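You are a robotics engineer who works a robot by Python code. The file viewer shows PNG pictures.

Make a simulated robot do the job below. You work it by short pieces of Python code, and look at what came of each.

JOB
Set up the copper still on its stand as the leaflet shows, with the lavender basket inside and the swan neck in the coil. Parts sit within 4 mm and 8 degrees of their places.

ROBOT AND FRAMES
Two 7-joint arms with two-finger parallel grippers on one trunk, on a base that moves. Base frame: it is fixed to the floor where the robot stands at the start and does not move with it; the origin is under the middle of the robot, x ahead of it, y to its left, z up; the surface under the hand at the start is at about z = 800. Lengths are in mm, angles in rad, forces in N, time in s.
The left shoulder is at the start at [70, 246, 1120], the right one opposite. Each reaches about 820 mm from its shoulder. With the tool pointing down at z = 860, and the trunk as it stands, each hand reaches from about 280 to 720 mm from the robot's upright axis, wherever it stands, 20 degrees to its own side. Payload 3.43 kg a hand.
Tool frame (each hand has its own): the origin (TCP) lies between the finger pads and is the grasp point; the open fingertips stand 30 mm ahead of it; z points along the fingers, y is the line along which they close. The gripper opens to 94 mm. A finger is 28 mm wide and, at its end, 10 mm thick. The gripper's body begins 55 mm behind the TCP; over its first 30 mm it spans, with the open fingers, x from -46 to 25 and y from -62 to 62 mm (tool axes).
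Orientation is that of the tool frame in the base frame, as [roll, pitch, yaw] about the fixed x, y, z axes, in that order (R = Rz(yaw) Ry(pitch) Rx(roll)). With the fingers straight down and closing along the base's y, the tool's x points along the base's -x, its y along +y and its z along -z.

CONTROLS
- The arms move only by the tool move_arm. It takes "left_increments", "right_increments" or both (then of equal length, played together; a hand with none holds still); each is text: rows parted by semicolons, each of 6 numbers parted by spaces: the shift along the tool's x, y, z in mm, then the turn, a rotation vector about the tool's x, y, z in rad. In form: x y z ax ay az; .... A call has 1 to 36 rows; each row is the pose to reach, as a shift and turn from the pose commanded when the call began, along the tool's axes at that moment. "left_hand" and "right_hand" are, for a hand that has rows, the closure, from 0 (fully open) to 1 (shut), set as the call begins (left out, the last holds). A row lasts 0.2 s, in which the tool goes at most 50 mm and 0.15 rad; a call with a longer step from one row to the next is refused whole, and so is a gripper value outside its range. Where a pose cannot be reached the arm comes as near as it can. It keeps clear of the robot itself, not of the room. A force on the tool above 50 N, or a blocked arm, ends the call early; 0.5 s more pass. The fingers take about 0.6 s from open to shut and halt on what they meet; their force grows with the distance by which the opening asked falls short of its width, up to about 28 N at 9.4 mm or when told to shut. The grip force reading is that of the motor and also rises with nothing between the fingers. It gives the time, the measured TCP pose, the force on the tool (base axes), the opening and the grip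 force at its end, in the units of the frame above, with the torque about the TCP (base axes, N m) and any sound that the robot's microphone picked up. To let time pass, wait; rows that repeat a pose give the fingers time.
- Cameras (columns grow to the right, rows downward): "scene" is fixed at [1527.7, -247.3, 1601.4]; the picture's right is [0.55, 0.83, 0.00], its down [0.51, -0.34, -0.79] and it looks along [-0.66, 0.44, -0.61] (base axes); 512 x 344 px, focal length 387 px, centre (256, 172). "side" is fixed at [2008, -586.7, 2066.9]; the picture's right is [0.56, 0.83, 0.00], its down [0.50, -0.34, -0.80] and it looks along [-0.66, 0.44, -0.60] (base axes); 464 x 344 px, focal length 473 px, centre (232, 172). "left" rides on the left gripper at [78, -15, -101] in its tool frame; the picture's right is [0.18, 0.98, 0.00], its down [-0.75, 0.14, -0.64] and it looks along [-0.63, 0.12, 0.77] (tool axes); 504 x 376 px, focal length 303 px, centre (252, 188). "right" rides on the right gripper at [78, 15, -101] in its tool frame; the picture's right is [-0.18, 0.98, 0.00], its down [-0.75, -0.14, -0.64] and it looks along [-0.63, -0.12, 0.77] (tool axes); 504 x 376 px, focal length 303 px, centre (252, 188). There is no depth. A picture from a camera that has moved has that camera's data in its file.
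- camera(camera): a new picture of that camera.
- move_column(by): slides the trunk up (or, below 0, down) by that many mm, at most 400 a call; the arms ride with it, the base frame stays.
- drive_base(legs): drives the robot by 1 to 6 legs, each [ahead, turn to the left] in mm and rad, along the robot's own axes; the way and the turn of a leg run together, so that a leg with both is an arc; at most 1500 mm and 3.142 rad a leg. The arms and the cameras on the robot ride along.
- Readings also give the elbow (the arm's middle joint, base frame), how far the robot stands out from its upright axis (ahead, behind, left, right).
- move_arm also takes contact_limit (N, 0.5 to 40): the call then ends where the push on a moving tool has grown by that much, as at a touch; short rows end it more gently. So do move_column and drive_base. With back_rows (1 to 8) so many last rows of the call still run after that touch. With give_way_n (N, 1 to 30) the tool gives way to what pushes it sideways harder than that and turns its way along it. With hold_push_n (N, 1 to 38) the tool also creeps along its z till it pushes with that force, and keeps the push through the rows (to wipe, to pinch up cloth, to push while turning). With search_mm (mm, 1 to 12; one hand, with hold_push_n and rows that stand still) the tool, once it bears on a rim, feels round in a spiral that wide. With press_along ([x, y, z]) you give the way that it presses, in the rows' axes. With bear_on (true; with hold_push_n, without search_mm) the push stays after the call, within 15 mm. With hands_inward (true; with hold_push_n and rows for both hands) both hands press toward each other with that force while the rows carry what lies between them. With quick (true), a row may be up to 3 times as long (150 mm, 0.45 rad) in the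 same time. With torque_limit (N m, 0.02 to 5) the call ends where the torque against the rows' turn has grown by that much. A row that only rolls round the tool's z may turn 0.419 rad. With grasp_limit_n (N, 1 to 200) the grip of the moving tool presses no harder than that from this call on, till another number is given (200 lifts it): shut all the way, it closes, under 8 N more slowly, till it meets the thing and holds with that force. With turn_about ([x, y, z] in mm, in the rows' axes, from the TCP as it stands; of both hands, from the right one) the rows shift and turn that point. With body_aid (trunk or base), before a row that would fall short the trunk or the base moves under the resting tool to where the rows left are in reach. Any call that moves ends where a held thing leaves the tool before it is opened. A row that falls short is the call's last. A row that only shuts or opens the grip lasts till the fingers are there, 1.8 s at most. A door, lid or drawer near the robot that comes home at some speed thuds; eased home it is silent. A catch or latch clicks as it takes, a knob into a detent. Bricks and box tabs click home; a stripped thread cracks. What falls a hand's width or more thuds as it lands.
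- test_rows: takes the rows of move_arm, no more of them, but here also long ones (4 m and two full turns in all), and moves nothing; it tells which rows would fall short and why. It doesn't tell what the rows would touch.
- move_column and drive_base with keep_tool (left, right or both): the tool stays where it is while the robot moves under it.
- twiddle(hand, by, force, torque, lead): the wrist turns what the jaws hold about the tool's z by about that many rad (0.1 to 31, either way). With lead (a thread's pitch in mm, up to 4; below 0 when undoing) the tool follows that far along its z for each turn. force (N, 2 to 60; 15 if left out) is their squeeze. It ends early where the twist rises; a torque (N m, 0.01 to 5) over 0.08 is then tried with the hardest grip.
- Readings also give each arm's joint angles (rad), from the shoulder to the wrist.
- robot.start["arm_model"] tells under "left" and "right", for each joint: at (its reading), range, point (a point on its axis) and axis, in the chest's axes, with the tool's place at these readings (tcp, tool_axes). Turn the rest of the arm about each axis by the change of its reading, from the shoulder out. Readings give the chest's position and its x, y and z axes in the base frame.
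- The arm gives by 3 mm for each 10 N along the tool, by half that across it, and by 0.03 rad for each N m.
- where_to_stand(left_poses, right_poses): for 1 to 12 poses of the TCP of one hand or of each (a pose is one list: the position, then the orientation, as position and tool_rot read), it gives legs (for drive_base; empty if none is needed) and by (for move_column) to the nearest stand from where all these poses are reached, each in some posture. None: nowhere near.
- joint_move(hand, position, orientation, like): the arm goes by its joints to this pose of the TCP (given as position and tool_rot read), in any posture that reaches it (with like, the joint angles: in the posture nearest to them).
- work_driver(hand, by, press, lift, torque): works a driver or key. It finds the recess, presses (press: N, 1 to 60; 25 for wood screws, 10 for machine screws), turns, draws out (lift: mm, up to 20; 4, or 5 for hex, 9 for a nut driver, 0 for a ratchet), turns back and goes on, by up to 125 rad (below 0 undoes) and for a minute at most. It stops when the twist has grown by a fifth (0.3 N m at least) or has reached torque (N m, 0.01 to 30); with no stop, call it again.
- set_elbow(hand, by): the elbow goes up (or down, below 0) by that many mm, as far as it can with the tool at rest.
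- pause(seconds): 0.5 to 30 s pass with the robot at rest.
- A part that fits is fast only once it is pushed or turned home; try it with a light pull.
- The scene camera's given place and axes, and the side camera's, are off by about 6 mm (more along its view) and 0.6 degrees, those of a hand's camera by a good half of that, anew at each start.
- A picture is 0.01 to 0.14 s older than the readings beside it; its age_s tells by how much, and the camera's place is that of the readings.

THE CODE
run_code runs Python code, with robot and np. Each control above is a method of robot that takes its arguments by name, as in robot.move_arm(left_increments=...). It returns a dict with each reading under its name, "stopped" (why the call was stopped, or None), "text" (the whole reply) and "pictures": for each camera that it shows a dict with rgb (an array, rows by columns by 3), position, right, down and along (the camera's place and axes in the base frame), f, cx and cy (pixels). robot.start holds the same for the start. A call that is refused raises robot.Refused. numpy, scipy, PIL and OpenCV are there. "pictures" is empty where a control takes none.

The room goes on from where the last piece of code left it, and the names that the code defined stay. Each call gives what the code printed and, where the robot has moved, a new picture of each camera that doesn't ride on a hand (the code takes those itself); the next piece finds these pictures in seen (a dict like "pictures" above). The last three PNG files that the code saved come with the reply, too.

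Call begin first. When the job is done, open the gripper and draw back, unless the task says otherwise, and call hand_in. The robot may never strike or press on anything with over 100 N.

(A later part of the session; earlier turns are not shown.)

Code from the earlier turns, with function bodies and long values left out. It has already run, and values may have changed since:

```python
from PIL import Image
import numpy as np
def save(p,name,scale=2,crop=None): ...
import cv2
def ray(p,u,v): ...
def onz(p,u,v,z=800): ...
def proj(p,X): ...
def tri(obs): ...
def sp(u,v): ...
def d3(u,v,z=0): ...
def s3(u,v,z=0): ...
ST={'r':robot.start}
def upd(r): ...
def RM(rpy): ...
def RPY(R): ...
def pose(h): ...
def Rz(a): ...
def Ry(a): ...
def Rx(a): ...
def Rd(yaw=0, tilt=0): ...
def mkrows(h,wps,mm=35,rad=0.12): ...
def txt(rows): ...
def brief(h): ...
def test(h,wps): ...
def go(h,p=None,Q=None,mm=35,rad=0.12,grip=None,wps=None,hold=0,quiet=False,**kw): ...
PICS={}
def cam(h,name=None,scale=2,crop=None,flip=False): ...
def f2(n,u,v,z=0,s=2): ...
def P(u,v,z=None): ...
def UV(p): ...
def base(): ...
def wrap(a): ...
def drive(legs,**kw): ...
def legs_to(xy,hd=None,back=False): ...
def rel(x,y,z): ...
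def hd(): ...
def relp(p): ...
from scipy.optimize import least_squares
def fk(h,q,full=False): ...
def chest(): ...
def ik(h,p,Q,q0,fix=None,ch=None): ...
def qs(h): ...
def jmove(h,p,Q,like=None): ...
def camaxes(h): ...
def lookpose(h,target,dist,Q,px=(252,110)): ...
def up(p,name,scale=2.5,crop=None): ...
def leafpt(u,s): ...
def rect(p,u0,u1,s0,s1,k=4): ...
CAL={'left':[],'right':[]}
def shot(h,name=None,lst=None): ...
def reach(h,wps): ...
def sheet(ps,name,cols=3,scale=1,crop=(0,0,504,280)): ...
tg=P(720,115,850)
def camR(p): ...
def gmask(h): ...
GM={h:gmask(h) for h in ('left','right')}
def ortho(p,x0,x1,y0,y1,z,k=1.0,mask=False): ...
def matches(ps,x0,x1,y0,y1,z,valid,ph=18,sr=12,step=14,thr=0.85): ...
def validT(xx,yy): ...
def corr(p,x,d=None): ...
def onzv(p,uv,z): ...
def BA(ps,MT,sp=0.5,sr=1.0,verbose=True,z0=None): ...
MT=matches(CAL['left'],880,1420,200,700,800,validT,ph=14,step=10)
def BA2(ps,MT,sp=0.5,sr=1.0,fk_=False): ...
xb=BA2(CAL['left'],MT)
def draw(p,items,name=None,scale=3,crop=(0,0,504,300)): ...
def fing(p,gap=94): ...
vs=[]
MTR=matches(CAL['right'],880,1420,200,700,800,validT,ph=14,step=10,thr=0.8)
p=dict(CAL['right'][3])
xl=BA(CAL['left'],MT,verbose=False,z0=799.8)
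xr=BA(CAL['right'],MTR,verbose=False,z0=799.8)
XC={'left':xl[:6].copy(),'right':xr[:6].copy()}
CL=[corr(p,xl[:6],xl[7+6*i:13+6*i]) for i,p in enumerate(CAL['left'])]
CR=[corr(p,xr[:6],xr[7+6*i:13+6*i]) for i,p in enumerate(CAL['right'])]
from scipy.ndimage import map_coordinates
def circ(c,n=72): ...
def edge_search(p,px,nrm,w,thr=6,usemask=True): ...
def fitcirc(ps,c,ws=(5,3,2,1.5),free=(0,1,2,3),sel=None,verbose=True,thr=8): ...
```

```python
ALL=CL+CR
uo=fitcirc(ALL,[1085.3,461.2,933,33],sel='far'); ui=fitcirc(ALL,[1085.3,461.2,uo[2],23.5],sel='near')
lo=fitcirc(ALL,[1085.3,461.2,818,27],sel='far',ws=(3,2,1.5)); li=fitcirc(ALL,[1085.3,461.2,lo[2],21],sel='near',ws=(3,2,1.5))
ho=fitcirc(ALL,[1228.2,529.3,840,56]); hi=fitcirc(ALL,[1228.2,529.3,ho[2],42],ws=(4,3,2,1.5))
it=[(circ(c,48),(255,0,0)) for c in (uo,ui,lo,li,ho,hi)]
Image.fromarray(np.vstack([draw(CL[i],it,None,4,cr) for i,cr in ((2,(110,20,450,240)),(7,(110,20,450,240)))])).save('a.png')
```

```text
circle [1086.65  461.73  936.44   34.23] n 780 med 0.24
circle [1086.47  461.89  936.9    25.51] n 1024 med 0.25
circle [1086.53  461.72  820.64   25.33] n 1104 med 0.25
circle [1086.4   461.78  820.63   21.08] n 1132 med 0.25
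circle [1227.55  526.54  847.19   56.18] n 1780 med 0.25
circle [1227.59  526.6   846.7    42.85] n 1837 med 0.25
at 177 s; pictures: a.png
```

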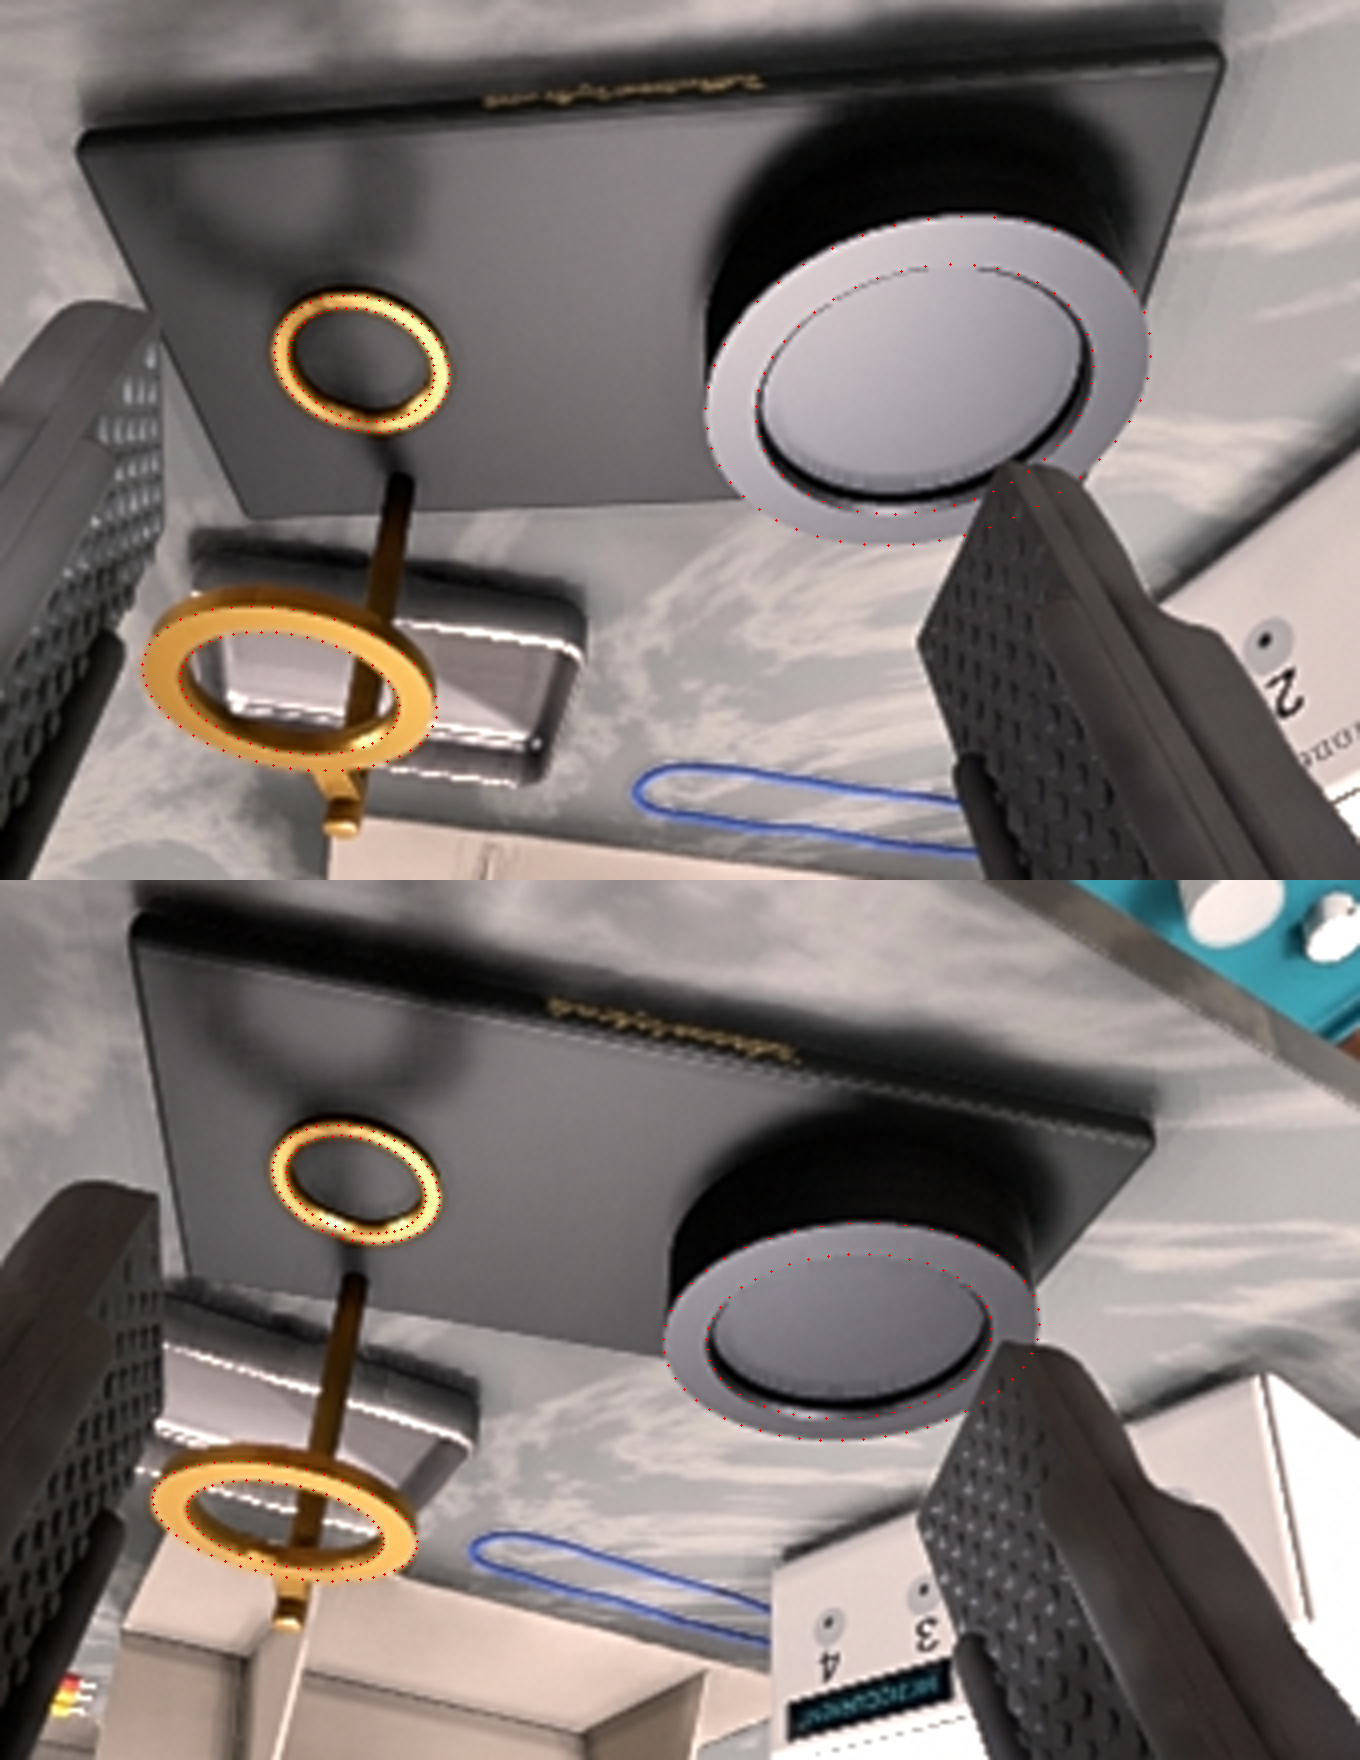

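```python
RING=np.array([1086.5,461.8]); HOT=np.array([1227.6,526.6])
def c4(u,v,i): return (110+u/4,20+(v-880*i)/4)
for n,a,b in [('corner',(78,153),(131,945)),('corner2',(1222,62),(1155,1145)),('postfoot',(402,480),(355,1280)),('posttop',(342,825),(287,1620))]:
    print(n,tri([(CL[2],*c4(*a,0)),(CL[7],*c4(*b,1))]))
fitcirc([CL[i] for i in (2,3,7,8,0,17,18)],[*HOT,840,41],sel='far',ws=(2,1.5),free=(2,3))
fitcirc([CL[i] for i in (2,3,7,8,0,17,18,11)],[*RING,929,34],sel='near',ws=(2,1.5),free=(2,3))
fitcirc([CL[i] for i in (2,3,7,8,0,17,18,11)],[*RING,929,24],sel='far',ws=(2,1.5),free=(2,3))
fitcirc([CL[i] for i in (2,3,7,8,0,17,18,11)],[*RING,813,20],sel='far',ws=(2,1.5),free=(2,3))
Image.fromarray(np.vstack([draw(CL[i],[],None,5,cr) for i,cr in ((1,(120,80,420,240)),(16,(120,80,420,240)))])).save('a.png')
```

```text
corner (array([1005.65,  501.13,  817.15]), [array([-0.4,  0.4]), array([ 0.4, -0.4])])
corner2 (array([1254.9 ,  615.85,  815.03]), [array([ 0.2, -0.2]), array([-0.2,  0.1])])
postfoot (array([1107.5 ,  415.5 ,  816.57]), [array([-0.2,  0.2]), array([ 0.2, -0.2])])
posttop (array([1107.81,  413.62,  942.42]), [array([-0.,  0.]), array([ 0., -0.])])
circle [1227.6   526.6   839.83   41.16] n 255 med 0.25
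circle [1086.5   461.8   931.21   33.98] n 187 med 0.25
circle [1086.5   461.8   931.26   24.05] n 202 med 0.27
circle [1086.5   461.8   817.48   20.79] n 252 med 0.34
at 177 s; pictures: a.png
```

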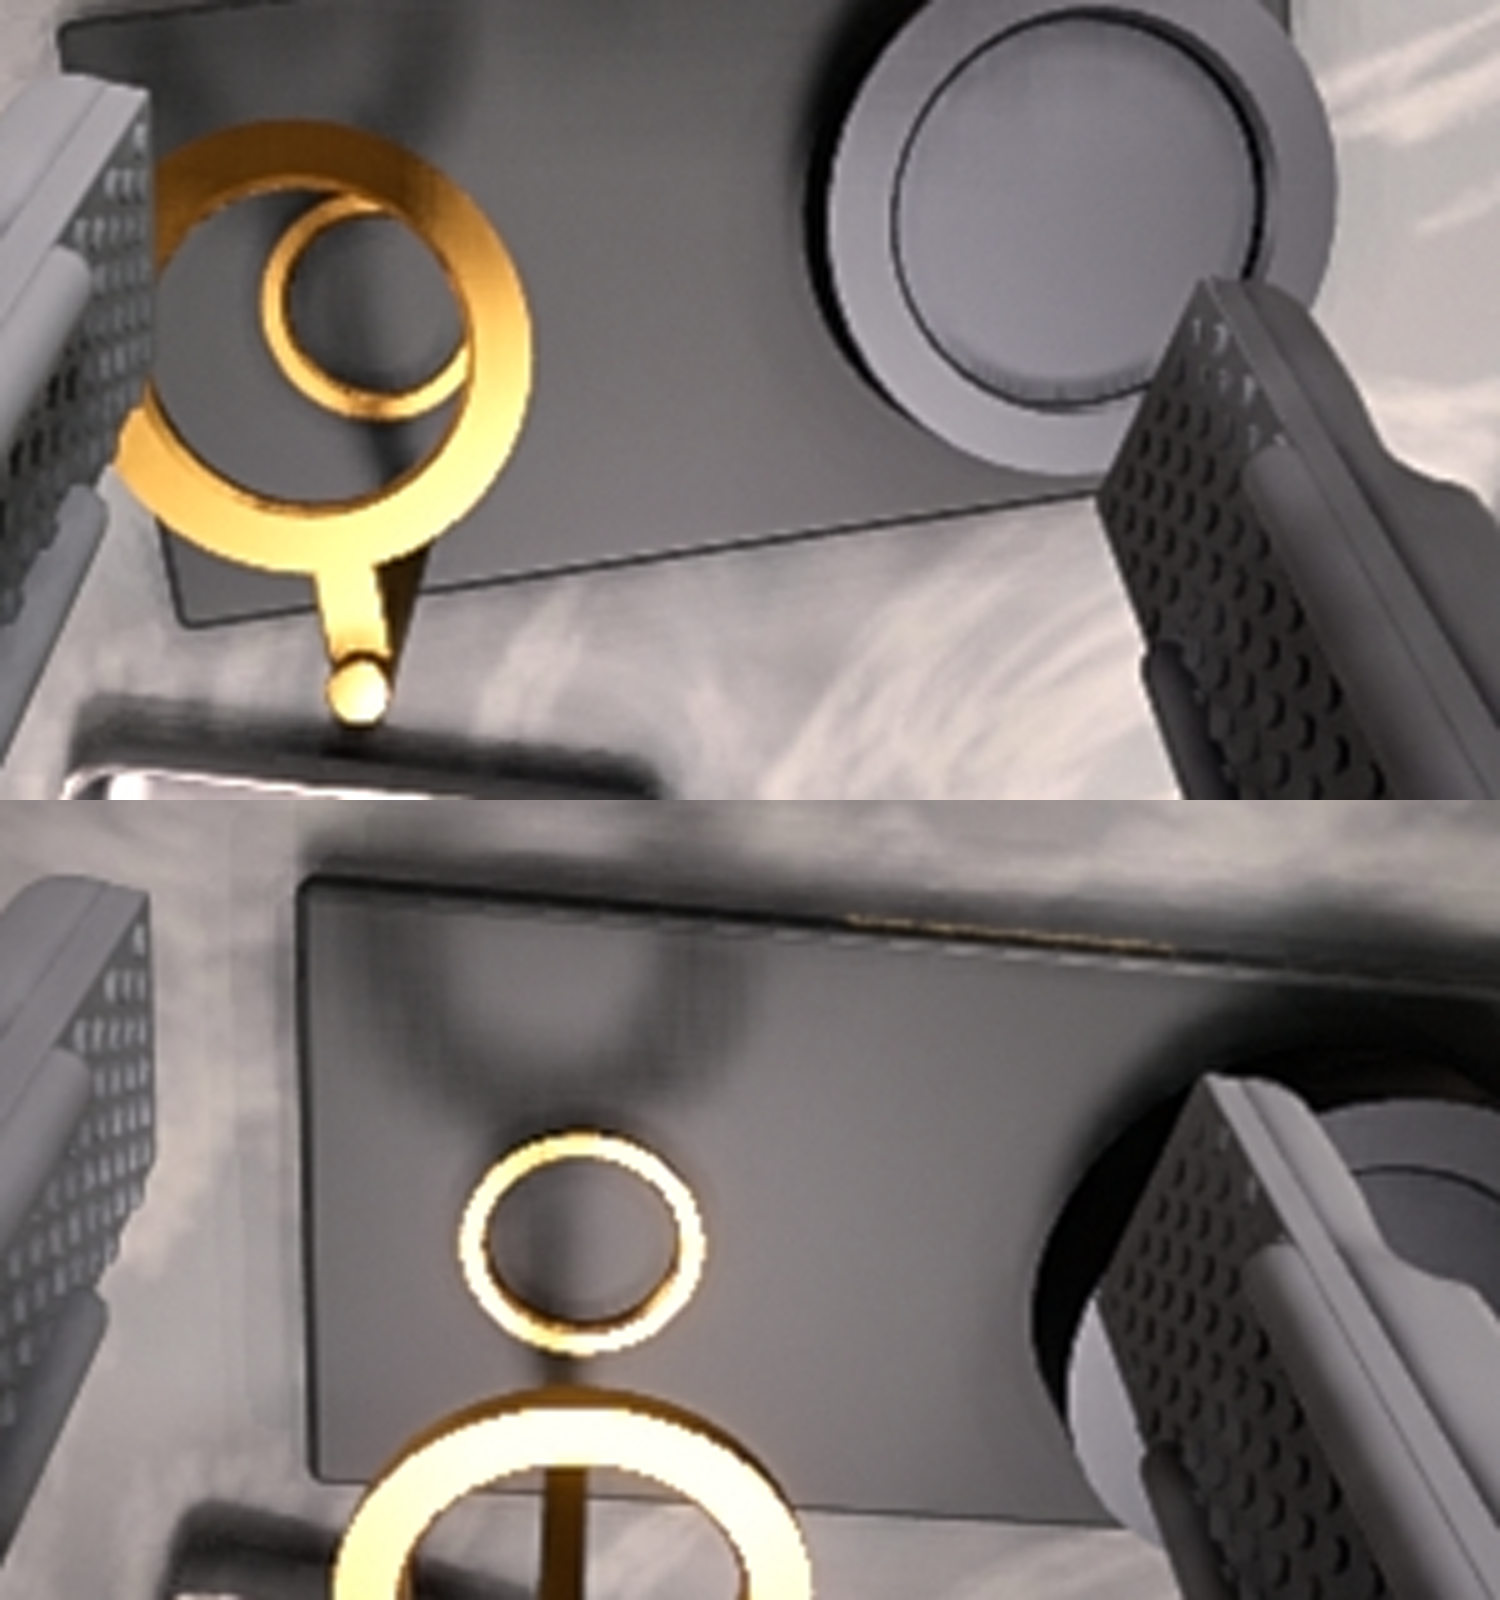

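```python
def trunk(z):
    d=z-ST['r']['chest position'][2]
    if abs(d)>3: upd(robot.move_column(by=float(d)))
    print('chest',ST['r']['chest position'])
go('right',wps=[(pose('right')[0]+[0,0,100],Rd(-82,0)),(P(620,60,1150),Rd(-82))])
trunk(1250)
def tuck(h,xyz=None,Q=None,q2=-0.08):
    xyz=xyz or ((500,170,1200) if h=='left' else (500,-170,1200)); Q=Rd(hd()) if Q is None else Q
    go(h,rel(*xyz),Q,quiet=True)
    el=relp(ST['r'][h+'_elbow'])
    if abs(el[1])>255:
        q,e=ik(h,rel(*xyz),Q,qs(h),fix=(1,q2)); print(qs(h),q,round(e,2))
        jmove(h,rel(*xyz),Q,q)
    else: brief(h); print(el,ST['r']['stands out'])
tuck('right'); tuck('left')
```

```text
right t 179.0 p [1032.0, 546.1, 1151.6] rot [3.14, 0.0, 1.713] F [-0.3, 0.3, -0.8] T [-0.03, 0.01, 0.02] gap 94.0 gf 0.0 stopped None
  >> ["right joints allow a turn about the tool's z of: [2.094, -5.76]", 'stops so far: 4']
chest [957.6, 964.1, 1246.2]
[ 1.65  0.74  1.87  1.71 -0.52 -2.45  1.95] [ 1.47  0.58  2.11  1.61 -0.34 -2.86  2.29] 22.65
right t 183.3 p [855.3, 447.6, 1200.9] rot [-3.139, 0.001, 1.703] F [-0.2, -0.1, -0.3] T [0.03, -0.03, -0.03] gap 94.0 gf 0.1 stopped None
  >> ['stops so far: 4']
[1.548, 0.695, 2.012, 1.693, -0.422, -2.658, 2.117] [ 311.48 -410.82 1251.3 ] [558.0, 272.0, 603.0, 488.0]
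[ 2.35  0.63  0.99  1.68 -0.42 -1.78  1.39] [ 2.82 -0.08  0.15  1.69  0.4  -1.33  0.52] 0.0
left t 187.3 p [1191.7, 494.9, 1200.5] rot [3.141, -0.002, 1.71] F [0.6, 0.6, -0.8] T [0.0, -0.05, -0.05] gap 94.1 gf 0.0 stopped None
  >> ['stops so far: 4']
[2.817, -0.068, 0.162, 1.688, 0.384, -1.325, 0.546] [ 190.29  223.31 1506.9 ] [558.0, 272.0, 309.0, 488.0]
at 187 s; pictures: scene, side
```

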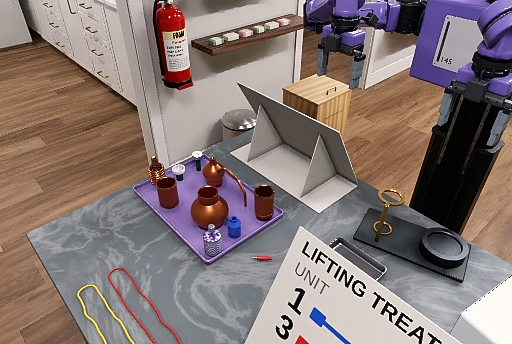

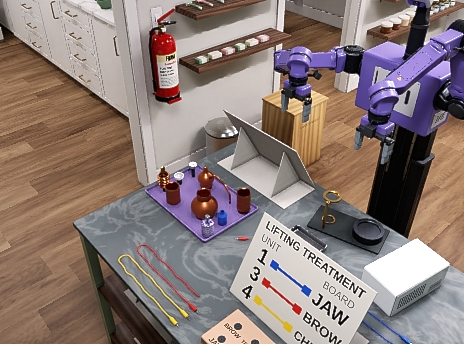

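```python
r=upd(robot.set_elbow(hand='right',by=260)); brief('right'); print(qs('right'),relp(r['right_elbow']),r['stands out'])
```

```text
right t 189.8 p [854.1, 448.3, 1199.8] rot [3.14, -0.003, 1.706] F [-0.2, -0.1, -0.4] T [0.03, -0.02, 0.0] gap 94.0 gf 0.1 stopped None
  >> ['stops so far: 4']
[ 2.74  0.21  0.38  1.69  0.03 -1.38  0.83] [ 204.37 -295.81 1492.4 ] [560.0, 272.0, 309.0, 364.0]
at 190 s; pictures: scene, side
```

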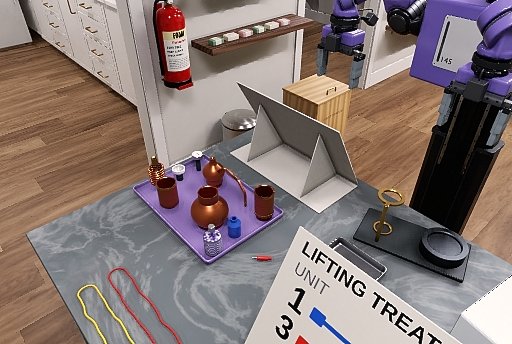

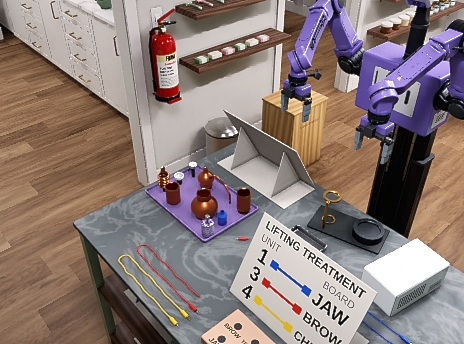

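```python
def path(pts,back=False,final=None):
    for i,(u,v) in enumerate(pts):
        L=legs_to(P(u,v),final if i==len(pts)-1 else None,back)
        if abs(L[0][1])>0.5:
            r=drive(L[:1])
            if r['stopped']: return False
            L=legs_to(P(u,v),final if i==len(pts)-1 else None,back)
        r=drive(L)
        if r['stopped']: return False
    return True
path([(100,-385),(-105,-372),(-255,-225),(-318,-130),(-345,15),(-350,450)],back=True,final=8)
```

```text
base [956.  962.4] uv [ 603.25 -361.97] hd 3.0 out [560.0, 272.0, 309.0, 364.0] stopped None ['stops so far: 4']
base [453.9 918.4] uv [  99.91 -388.27] hd 5.6 out [559.0, 272.0, 309.0, 363.0] stopped None ['stops so far: 4']
base [252.9 873.1] uv [-105.44 -371.39] hd 12.4 out [562.0, 272.0, 309.0, 364.0] stopped None ['stops so far: 4']
base [256.4 870.9] uv [-102.28 -368.72] hd 52.9 out [560.0, 272.0, 309.0, 364.0] stopped None ['stops so far: 4']
base [125.8 718.2] uv [-252.86 -235.68] hd 50.9 out [562.0, 272.0, 309.0, 363.0] stopped None ['stops so far: 4']
base [ 79.4 602.1] uv [-314.97 -127.17] hd 66.2 out [561.0, 272.0, 309.0, 363.0] stopped None ['stops so far: 4']
base [ 64.4 457. ] uv [-350.01   14.43] hd 85.5 out [561.0, 272.0, 309.0, 363.0] stopped None ['stops so far: 4']
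base [129.3  14.8] uv [-347.29  461.36] hd 7.5 out [559.0, 272.0, 309.0, 362.0] stopped None ['stops so far: 4']
at 220 s; pictures: scene, side
```

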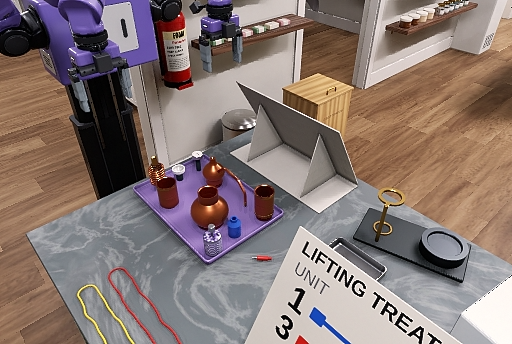

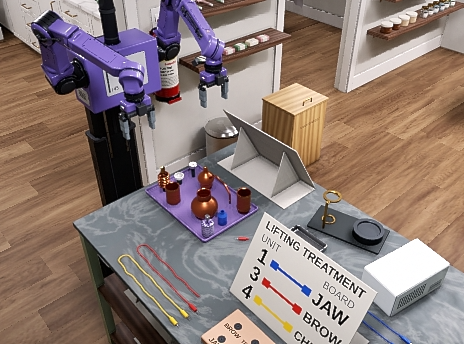

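```python
def cshot(h,name=None,lst=None):
    p=shot(h); q=corr(p,XC[h]); q['raw']=p
    if name: PICS[name]=q
    if lst is not None: lst.append(q)
    return q
go('right',rel(450,-380,1200),Rd(hd()))
trunk(1200)
TR=[]
vs=[(150,450,1040,8,-25),(100,400,1030,8,-5),(60,480,1010,8,10),(30,420,980,0,25),(130,520,1030,-10,-15),(250,440,1050,8,-20),(300,480,1030,8,-10),(320,400,1030,-15,-10),(240,350,1030,-40,10),(120,340,1020,-50,5),(330,520,1020,20,0),(200,560,1030,35,5)]
for u,v,z,yaw,tilt in vs:
    pp,Q=P(u,v,z),Rd(yaw,tilt); ok,t=reach('left',[(pp,Q)])
    if ok:
        go('left',pp,Q,quiet=True,hold=2); cshot('left',None,TR)
    print(u,v,z,ok or t[:150],UV(ST['r']['left_elbow']),ST['r']['left_elbow'][2])
    if ST['r']['left_elbow'][2]<1280: upd(robot.set_elbow(hand='left',by=100))
sheet(TR,'a.png')
```

```text
right t 221.7 p [628.1, -301.2, 1198.0] rot [3.141, -0.002, -3.005] F [-0.4, 0.3, 0.1] T [0.03, 0.0, -0.01] gap 94.0 gf 0.0 stopped None
  >> ["right joints allow a turn about the tool's z of: [2.094, -4.363]", 'stops so far: 4']
chest [128.2, 18.1, 1200.4]
150 450 1040 True [-36.97 293.21] 1340.3
100 400 1030 True [-113.77  277.77] 1430.4
60 480 1010 True [-138.67  313.45] 1437.0
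30 420 980 True [-103.55  236.69] 1434.8
130 520 1030 True [-11.68 272.83] 1303.9
250 440 1050 left hand would fall short: row 2 (row 2: the arm is stretched; short by 11.0 mm and 0.017 rad; no clear posture reaches the last pose from here; it d [-11.68 272.83] 1303.9
300 480 1030 left hand would fall short: row 3 (row 3: the arm is stretched; short by 59.0 mm and 0.105 rad; no clear posture reaches the last pose from here; it d [-11.68 272.83] 1303.9
320 400 1030 left hand would fall short: row 3 (row 3: the arm is stretched; short by 59.0 mm and 0.035 rad; no clear posture reaches the last pose from here; it d [-11.68 272.83] 1303.9
240 350 1030 True [-24.66 103.58] 1296.5
120 340 1020 True [-58.88  57.57] 1315.3
330 520 1020 left hand would fall short: row 5 (row 5: the arm is stretched; short by 51.0 mm and 0.227 rad; no clear posture reaches the last pose from here; it d [-58.88  57.57] 1315.3
200 560 1030 True [-24.6  323.02] 1303.4
at 239 s; pictures: scene, side, a.png
```

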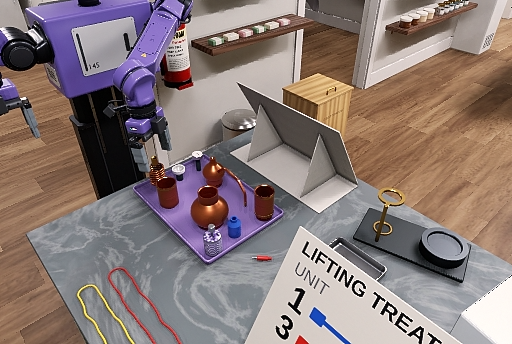

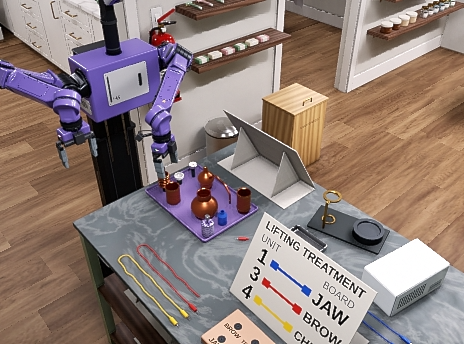

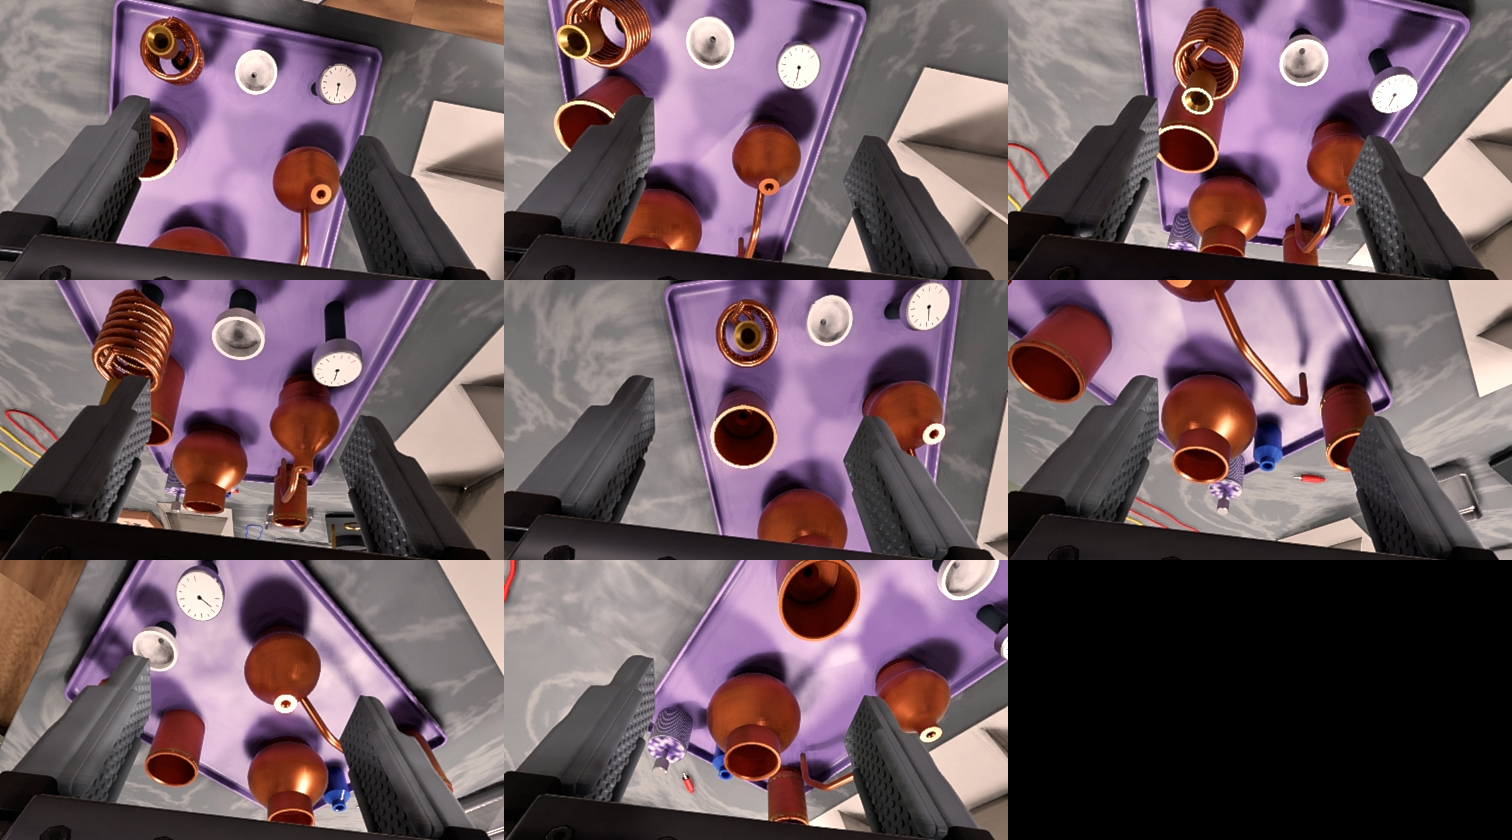

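```python
go('left',P(120,420,1080),Rd(8,0))
drive([[20,0],[0,np.radians(-35)]])
vs=[(250,440,1050,0,-20),(320,490,1030,0,-15),(340,400,1030,-15,-15),(400,450,1030,0,-20),(370,540,1010,10,0),(370,400,990,-45,0),(380,350,1010,-70,5),(300,590,990,40,10),(400,560,990,50,-5),(400,470,960,-20,-10)]
for u,v,z,yaw,tilt in vs:
    pp,Q=P(u,v,z),Rd(yaw,tilt); ok,t=reach('left',[(pp,Q)])
    if ok and z>=980:
        go('left',pp,Q,quiet=True,hold=2); cshot('left',None,TR)
    print(u,v,z,ok or t[:150],UV(ST['r']['left_elbow']),ST['r']['left_elbow'][2])
    if ST['r']['left_elbow'][2]<1270: upd(robot.set_elbow(hand='left',by=100))
sheet(TR[8:],'a.png')
```

```text
left t 240.3 p [587.7, 118.6, 1077.7] rot [-3.136, -0.002, -3.006] F [-0.9, 0.0, 0.5] T [0.02, 0.01, 0.02] gap 94.1 gf 0.0 stopped None
  >> ["left joints allow a turn about the tool's z of: [5.411, -2.269]", 'stops so far: 4']
base [146.2  20.4] uv [-329.77  458.16] hd -26.4 out [524.0, 272.0, 376.0, 557.0] stopped None ['stops so far: 4']
250 440 1050 True [113.5  197.62] 1325.5
320 490 1030 True [141.93 266.24] 1308.2
340 400 1030 True [129.95 216.39] 1295.6
400 450 1030 True [154.05 331.57] 1245.7
370 540 1010 True [ 95.24 402.27] 1339.2
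370 400 990 True [109.   287.87] 1362.2
380 350 1010 True [ 98.85 220.7 ] 1352.2
300 590 990 True [ 22.82 475.  ] 1360.9
400 560 990 True [119.27 421.7 ] 1281.1
400 470 960 True [119.27 421.7 ] 1281.1
at 262 s; pictures: scene, side, a.png
```

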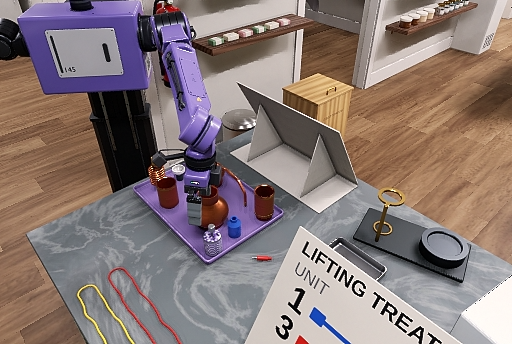

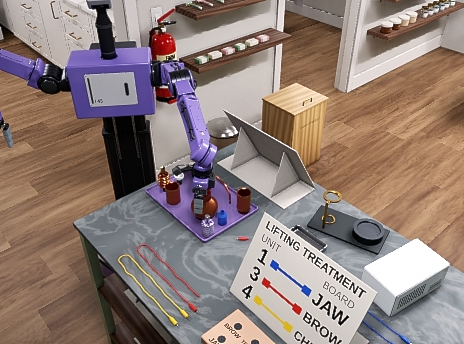

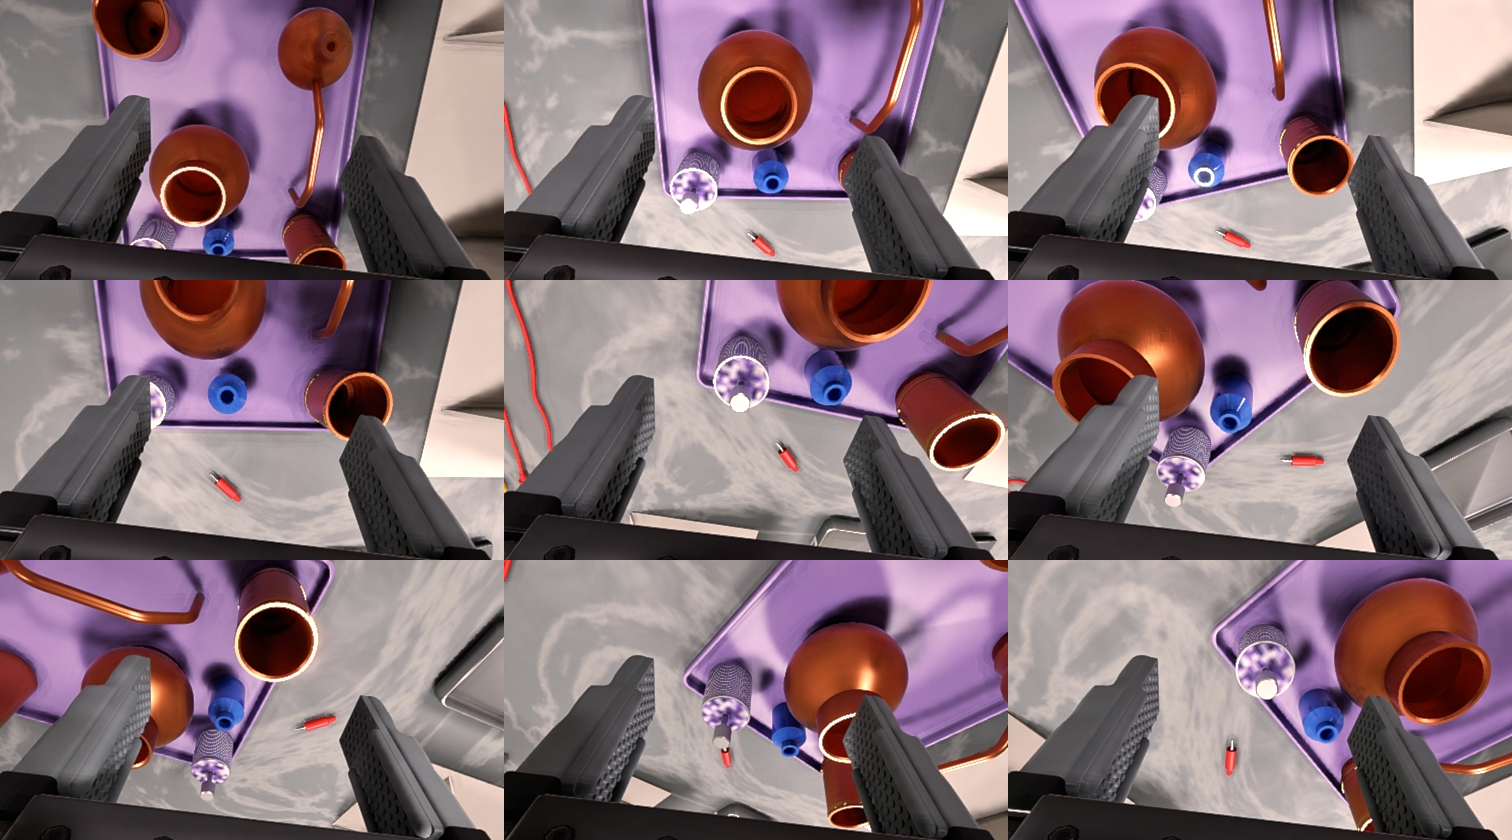

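```python
def T(lst,off,*pts):
    obs=[(lst[off+int(v//280)*3+int(u//504)],u%504,v%280) for u,v in pts]; X,e=tri(obs); print(X,UV(X),np.abs(e).max()); return X
E={}
E['coil']=T(TR,0,(158,40),(573,42),(1197,100),(746,335))
E['funnel']=T(TR,0,(256,72),(710,42),(1304,63),(238,336),(830,320),(154,648))
E['thermo']=T(TR,0,(339,84),(798,66),(1395,93),(337,370),(928,306),(200,596))
E['helmet']=T(TR,0,(320,194),(769,186),(934,433),(285,704),(931,734))
E['cup']=T(TR,0,(1188,149),(744,437),(1046,372),(171,765),(819,598))
E['boiler']=T(TR,8,(192,196),(759,106),(1135,101),(1442,680))
E['column']=T(TR,8,(1320,164),(966,442),(1353,350),(276,641))
E['bottle']=T(TR,8,(771,180),(1206,177),(226,396),(832,391),(1231,419),(226,718),(1323,727))
E['basket']=T(TR,8,(687,206),(739,404),(1172,500),(207,794),(1267,688))
E['basketrim']=T(TR,8,(694,188),(741,381),(1181,474),(211,771),(1265,671))
E['necktip']=T(TR,8,(293,189),(855,118),(318,333),(941,337),(199,595))
C_={}
for n,rs in dict(coil=[10],funnel=[19],thermo=[17],helmet=[7.5,3],cup=[29,26],boiler=[25.5,22.5],column=[25.5,22.5],bottle=[9,5.5],basket=[7],basketrim=[20]).items():
    for r in rs:
        print(n,end=' '); C_[n,r]=fitcirc(TR,[*E[n],r],ws=(3,2,1.5,1),sel='far' if r==rs[0] else 'near')
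```

```text
[566.08  19.48 925.14] [ 85.9  517.51] 3.0
[554.45  94.72 845.68] [ 84.85 441.38] 2.8
[544.7  169.03 869.32] [ 85.53 366.44] 2.4
[641.53 175.68 905.95] [182.35 373.33] 0.9
[648.81  17.53 882.34] [167.55 530.95] 2.6
[782.56  84.17 910.05] [309.27 483.58] 2.8
[850.62 226.14 895.69] [396.42 352.46] 1.8
[866.16 116.05 852.38] [396.49 463.64] 2.2
[885.39  38.56 893.37] [404.75 543.06] 2.5
[885.08  38.87 857.38] [404.48 542.71] 2.4
[794.27 198.02 815.95] [336.71 372.47] 3.5
coil circle [565.54  19.74 927.47   8.85] n 161 med 0.31
funnel circle [553.77  95.34 847.69  19.09] n 250 med 0.45
thermo circle [545.52 168.84 870.27  16.68] n 226 med 0.26
helmet circle [638.59 175.11 908.74   6.57] n 235 med 0.46
helmet circle [642.21 176.69 905.78   3.98] n 293 med 0.3
cup circle [649.85  17.05 885.19  27.27] n 237 med 0.33
cup circle [649.78  17.29 887.05  26.61] n 278 med 0.34
boiler circle [783.64  84.69 911.01  26.46] n 323 med 0.29
boiler circle [783.31  85.35 914.09  25.64] n 408 med 0.31
column circle [851.36 224.57 896.81  25.93] n 240 med 0.36
column circle [851.56 225.01 900.2   25.65] n 309 med 0.3
bottle circle [865.65 115.78 854.92   7.63] n 470 med 0.51
bottle circle [866.99 115.61 852.89   6.3 ] n 532 med 0.42
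basket circle [885.57  39.33 895.94   7.09] n 336 med 0.28
basketrim circle [884.68  38.3  853.08  22.73] n 293 med 0.47
at 262 s; pictures: none, as the robot has not moved
```

```python
def zoom(p,X,half=50,size=380,items=(),upright=True):
    # re-aim a virtual camera at X; half = half width in mm at X
    X=np.array(X,float); d=X-p['position']; D_=np.linalg.norm(d); a=d/D_
    r=np.cross(a,[0,0,1.]); 
    if np.linalg.norm(r)<0.15: r=-np.array(p['right'])
    r=r-a*(r@a); r/=np.linalg.norm(r); dn=np.cross(a,r)
    g=(np.arange(size)+.5-size/2)*2*half/size; uu,vv=np.meshgrid(g,g)
    px=proj(p,(X+uu[...,None]*r+vv[...,None]*dn).reshape(-1,3)).reshape(size,size,2).astype(np.float32)
    im=cv2.remap(np.asarray(p['rgb']).astype(np.uint8),px[...,0]-.5,px[...,1]-.5,cv2.INTER_CUBIC)
    v=dict(position=p['position'],right=r,down=dn,along=a,f=D_*size/2/half,cx=size/2,cy=size/2)
    for Y,col in items:
        for u,w in proj(v,Y)-.5:
            if abs(u)<1e4 and abs(w)<1e4: cv2.circle(im,(int(round(u)),int(round(w))),1,col,-1)
    return im
def visible(p,X,m=8):
    u,v=proj(p,X)[0]
    return m<u<504-m and m<v<376-m and GM[p['h']][int(v),int(u)]>0
def prof(xy,pr,n=40): return np.vstack([circ([xy[0],xy[1],z,r],n) for z,r in pr])
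ids=[i for i,p in enumerate(TR) if visible(p,[866,116,835])]; print(ids)
sheet([zoom(TR[i],[866,116,830],38) for i in (5,9,10,11,12,13,14,16)],'a.png',4)
sheet([zoom(TR[i],[554,95,830],38) for i in (0,1,2,3,4,6)]+[zoom(TR[i],[545,169,840],45) for i in (2,3)],'b.png',4)
```

```text
[2, 3, 5, 6, 7, 8, 9, 10, 11, 12, 13, 14, 15, 16]
at 262 s; pictures: a.png, b.png
```

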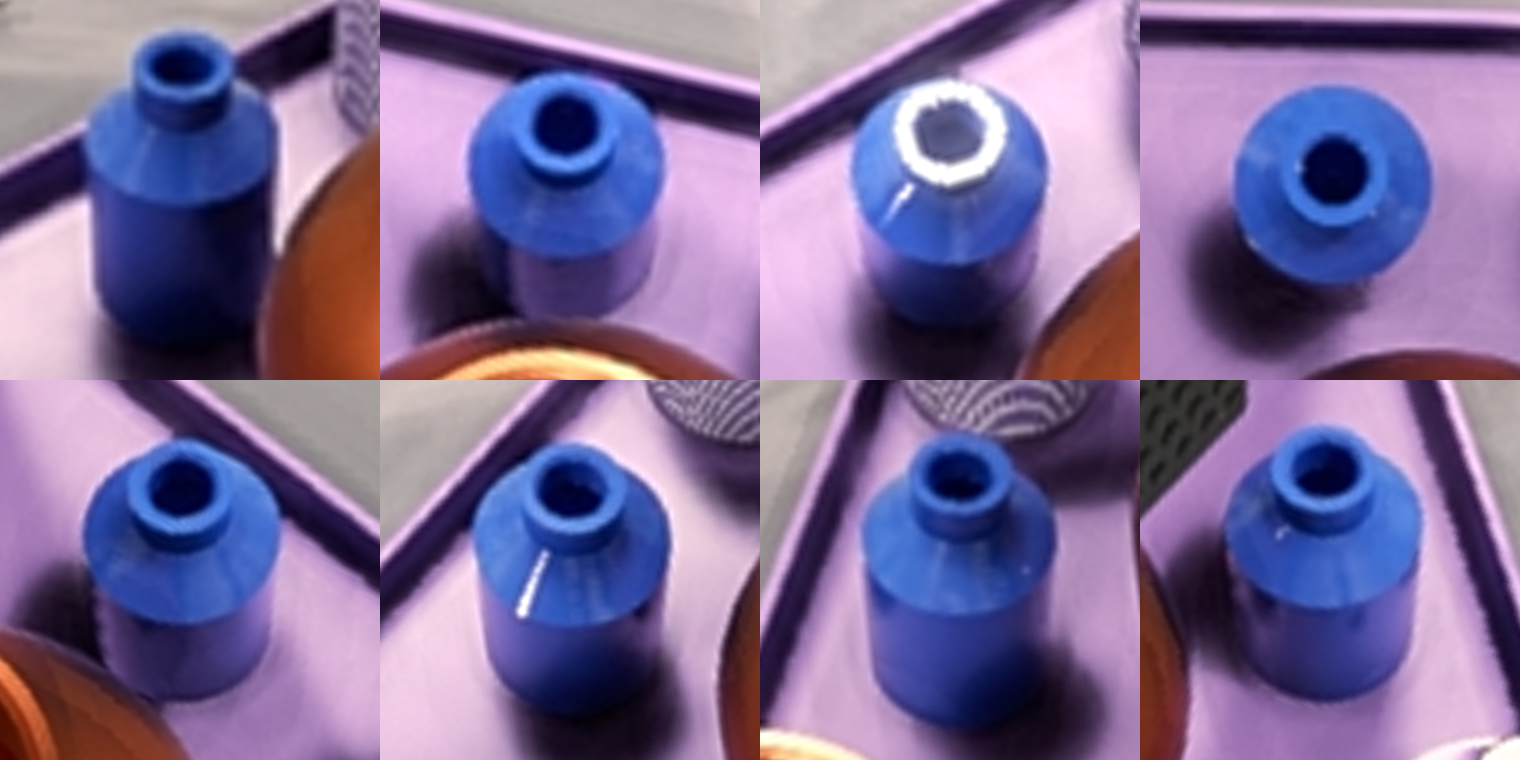

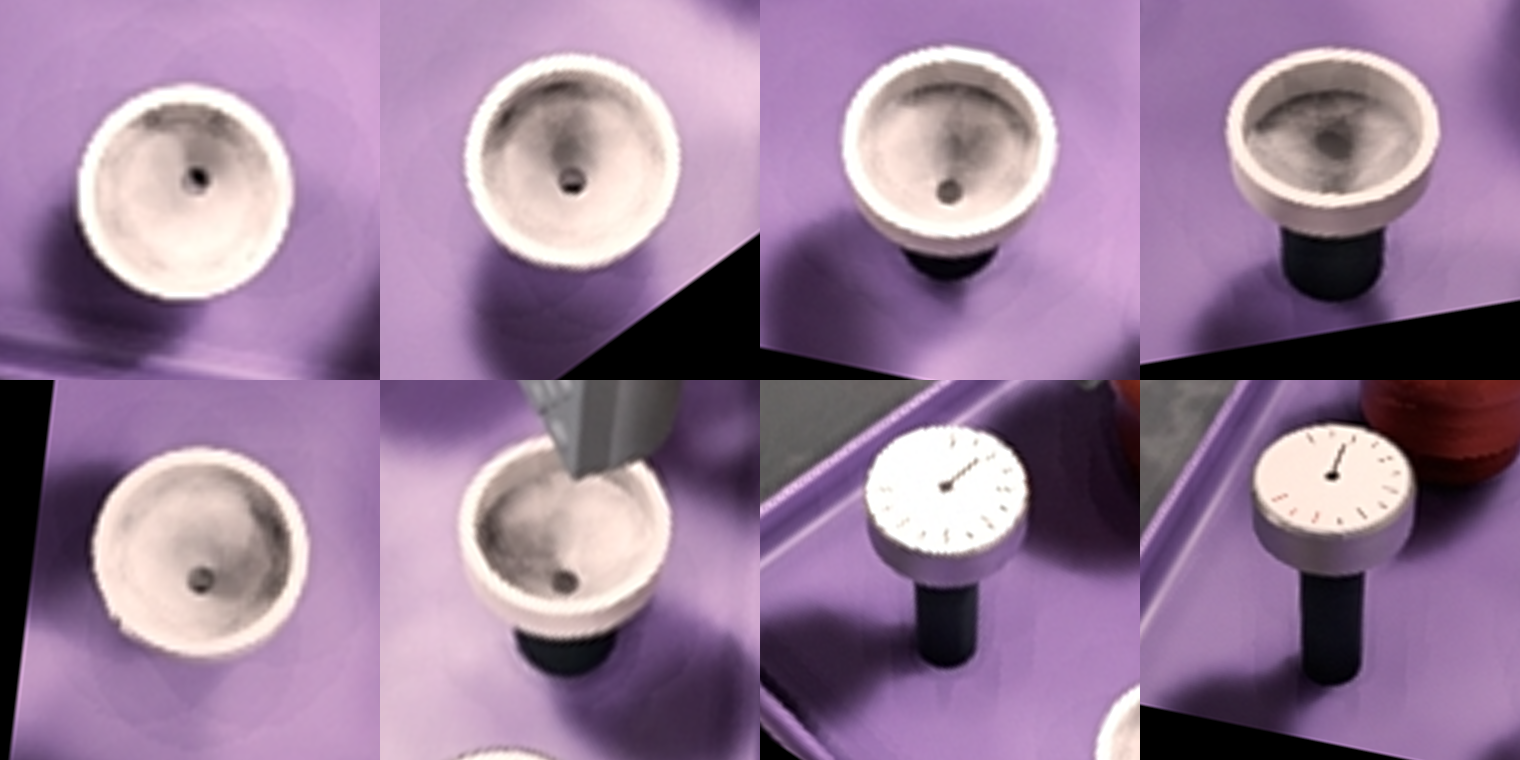

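```python
vb=[TR[i] for i in (5,9,10,11,12,13,14,16)]
b1=fitcirc(vb,[866.3,116,838,19],ws=(3,2,1.5,1)); b2=fitcirc(vb,[866.3,116,853,9.6],ws=(1.5,1,1)); b3=fitcirc(vb,[866.3,116,853,6],ws=(1.5,1,1))
b4=fitcirc(vb,[*b1[:2],804,19],ws=(3,2,1.5),sel='near',free=(2,),thr=4)
vf=[TR[i] for i in (0,1,2,3,4,6)]
f1=fitcirc(vf,[554.4,94.8,846,20.3],ws=(2,1.5,1),sel='far'); f2_=fitcirc(vf,[554.4,94.8,846,17],ws=(2,1.5,1))
f3=fitcirc([TR[2],TR[3],TR[6]],[*f1[:2],837,f1[3]],ws=(2,1.5,1),sel='near',free=(2,))
f4=fitcirc([TR[2],TR[3],TR[6]],[*f1[:2],804,10.5],ws=(2,1.5,1),sel='near',free=(2,3))
sheet([zoom(p,[866,116,830],38,items=[(circ(c,24),(255,255,0)) for c in (b1,b2,b3,b4)]) for p in vb]+[zoom(TR[i],[554,95,830],38,items=[(circ(c,24),(255,0,0)) for c in (f1,f2_,f3,f4)]) for i in (0,2,3,6)],'a.png',4)
```

```text
circle [864.8  116.86 845.53  19.06] n 575 med 0.27
circle [865.65 116.66 854.33   8.6 ] n 544 med 0.42
circle [867.09 115.57 852.25   6.26] n 523 med 0.46
circle [864.8  116.86 804.81  19.  ] n 318 med 0.48
circle [554.35  94.93 845.99  19.82] n 222 med 0.43
circle [553.78  94.5  848.11  18.57] n 402 med 0.39
circle [554.35  94.93 840.29  19.82] n 115 med 0.43
circle [554.35  94.93 805.23  10.64] n 118 med 0.48
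at 262 s; pictures: a.png
```

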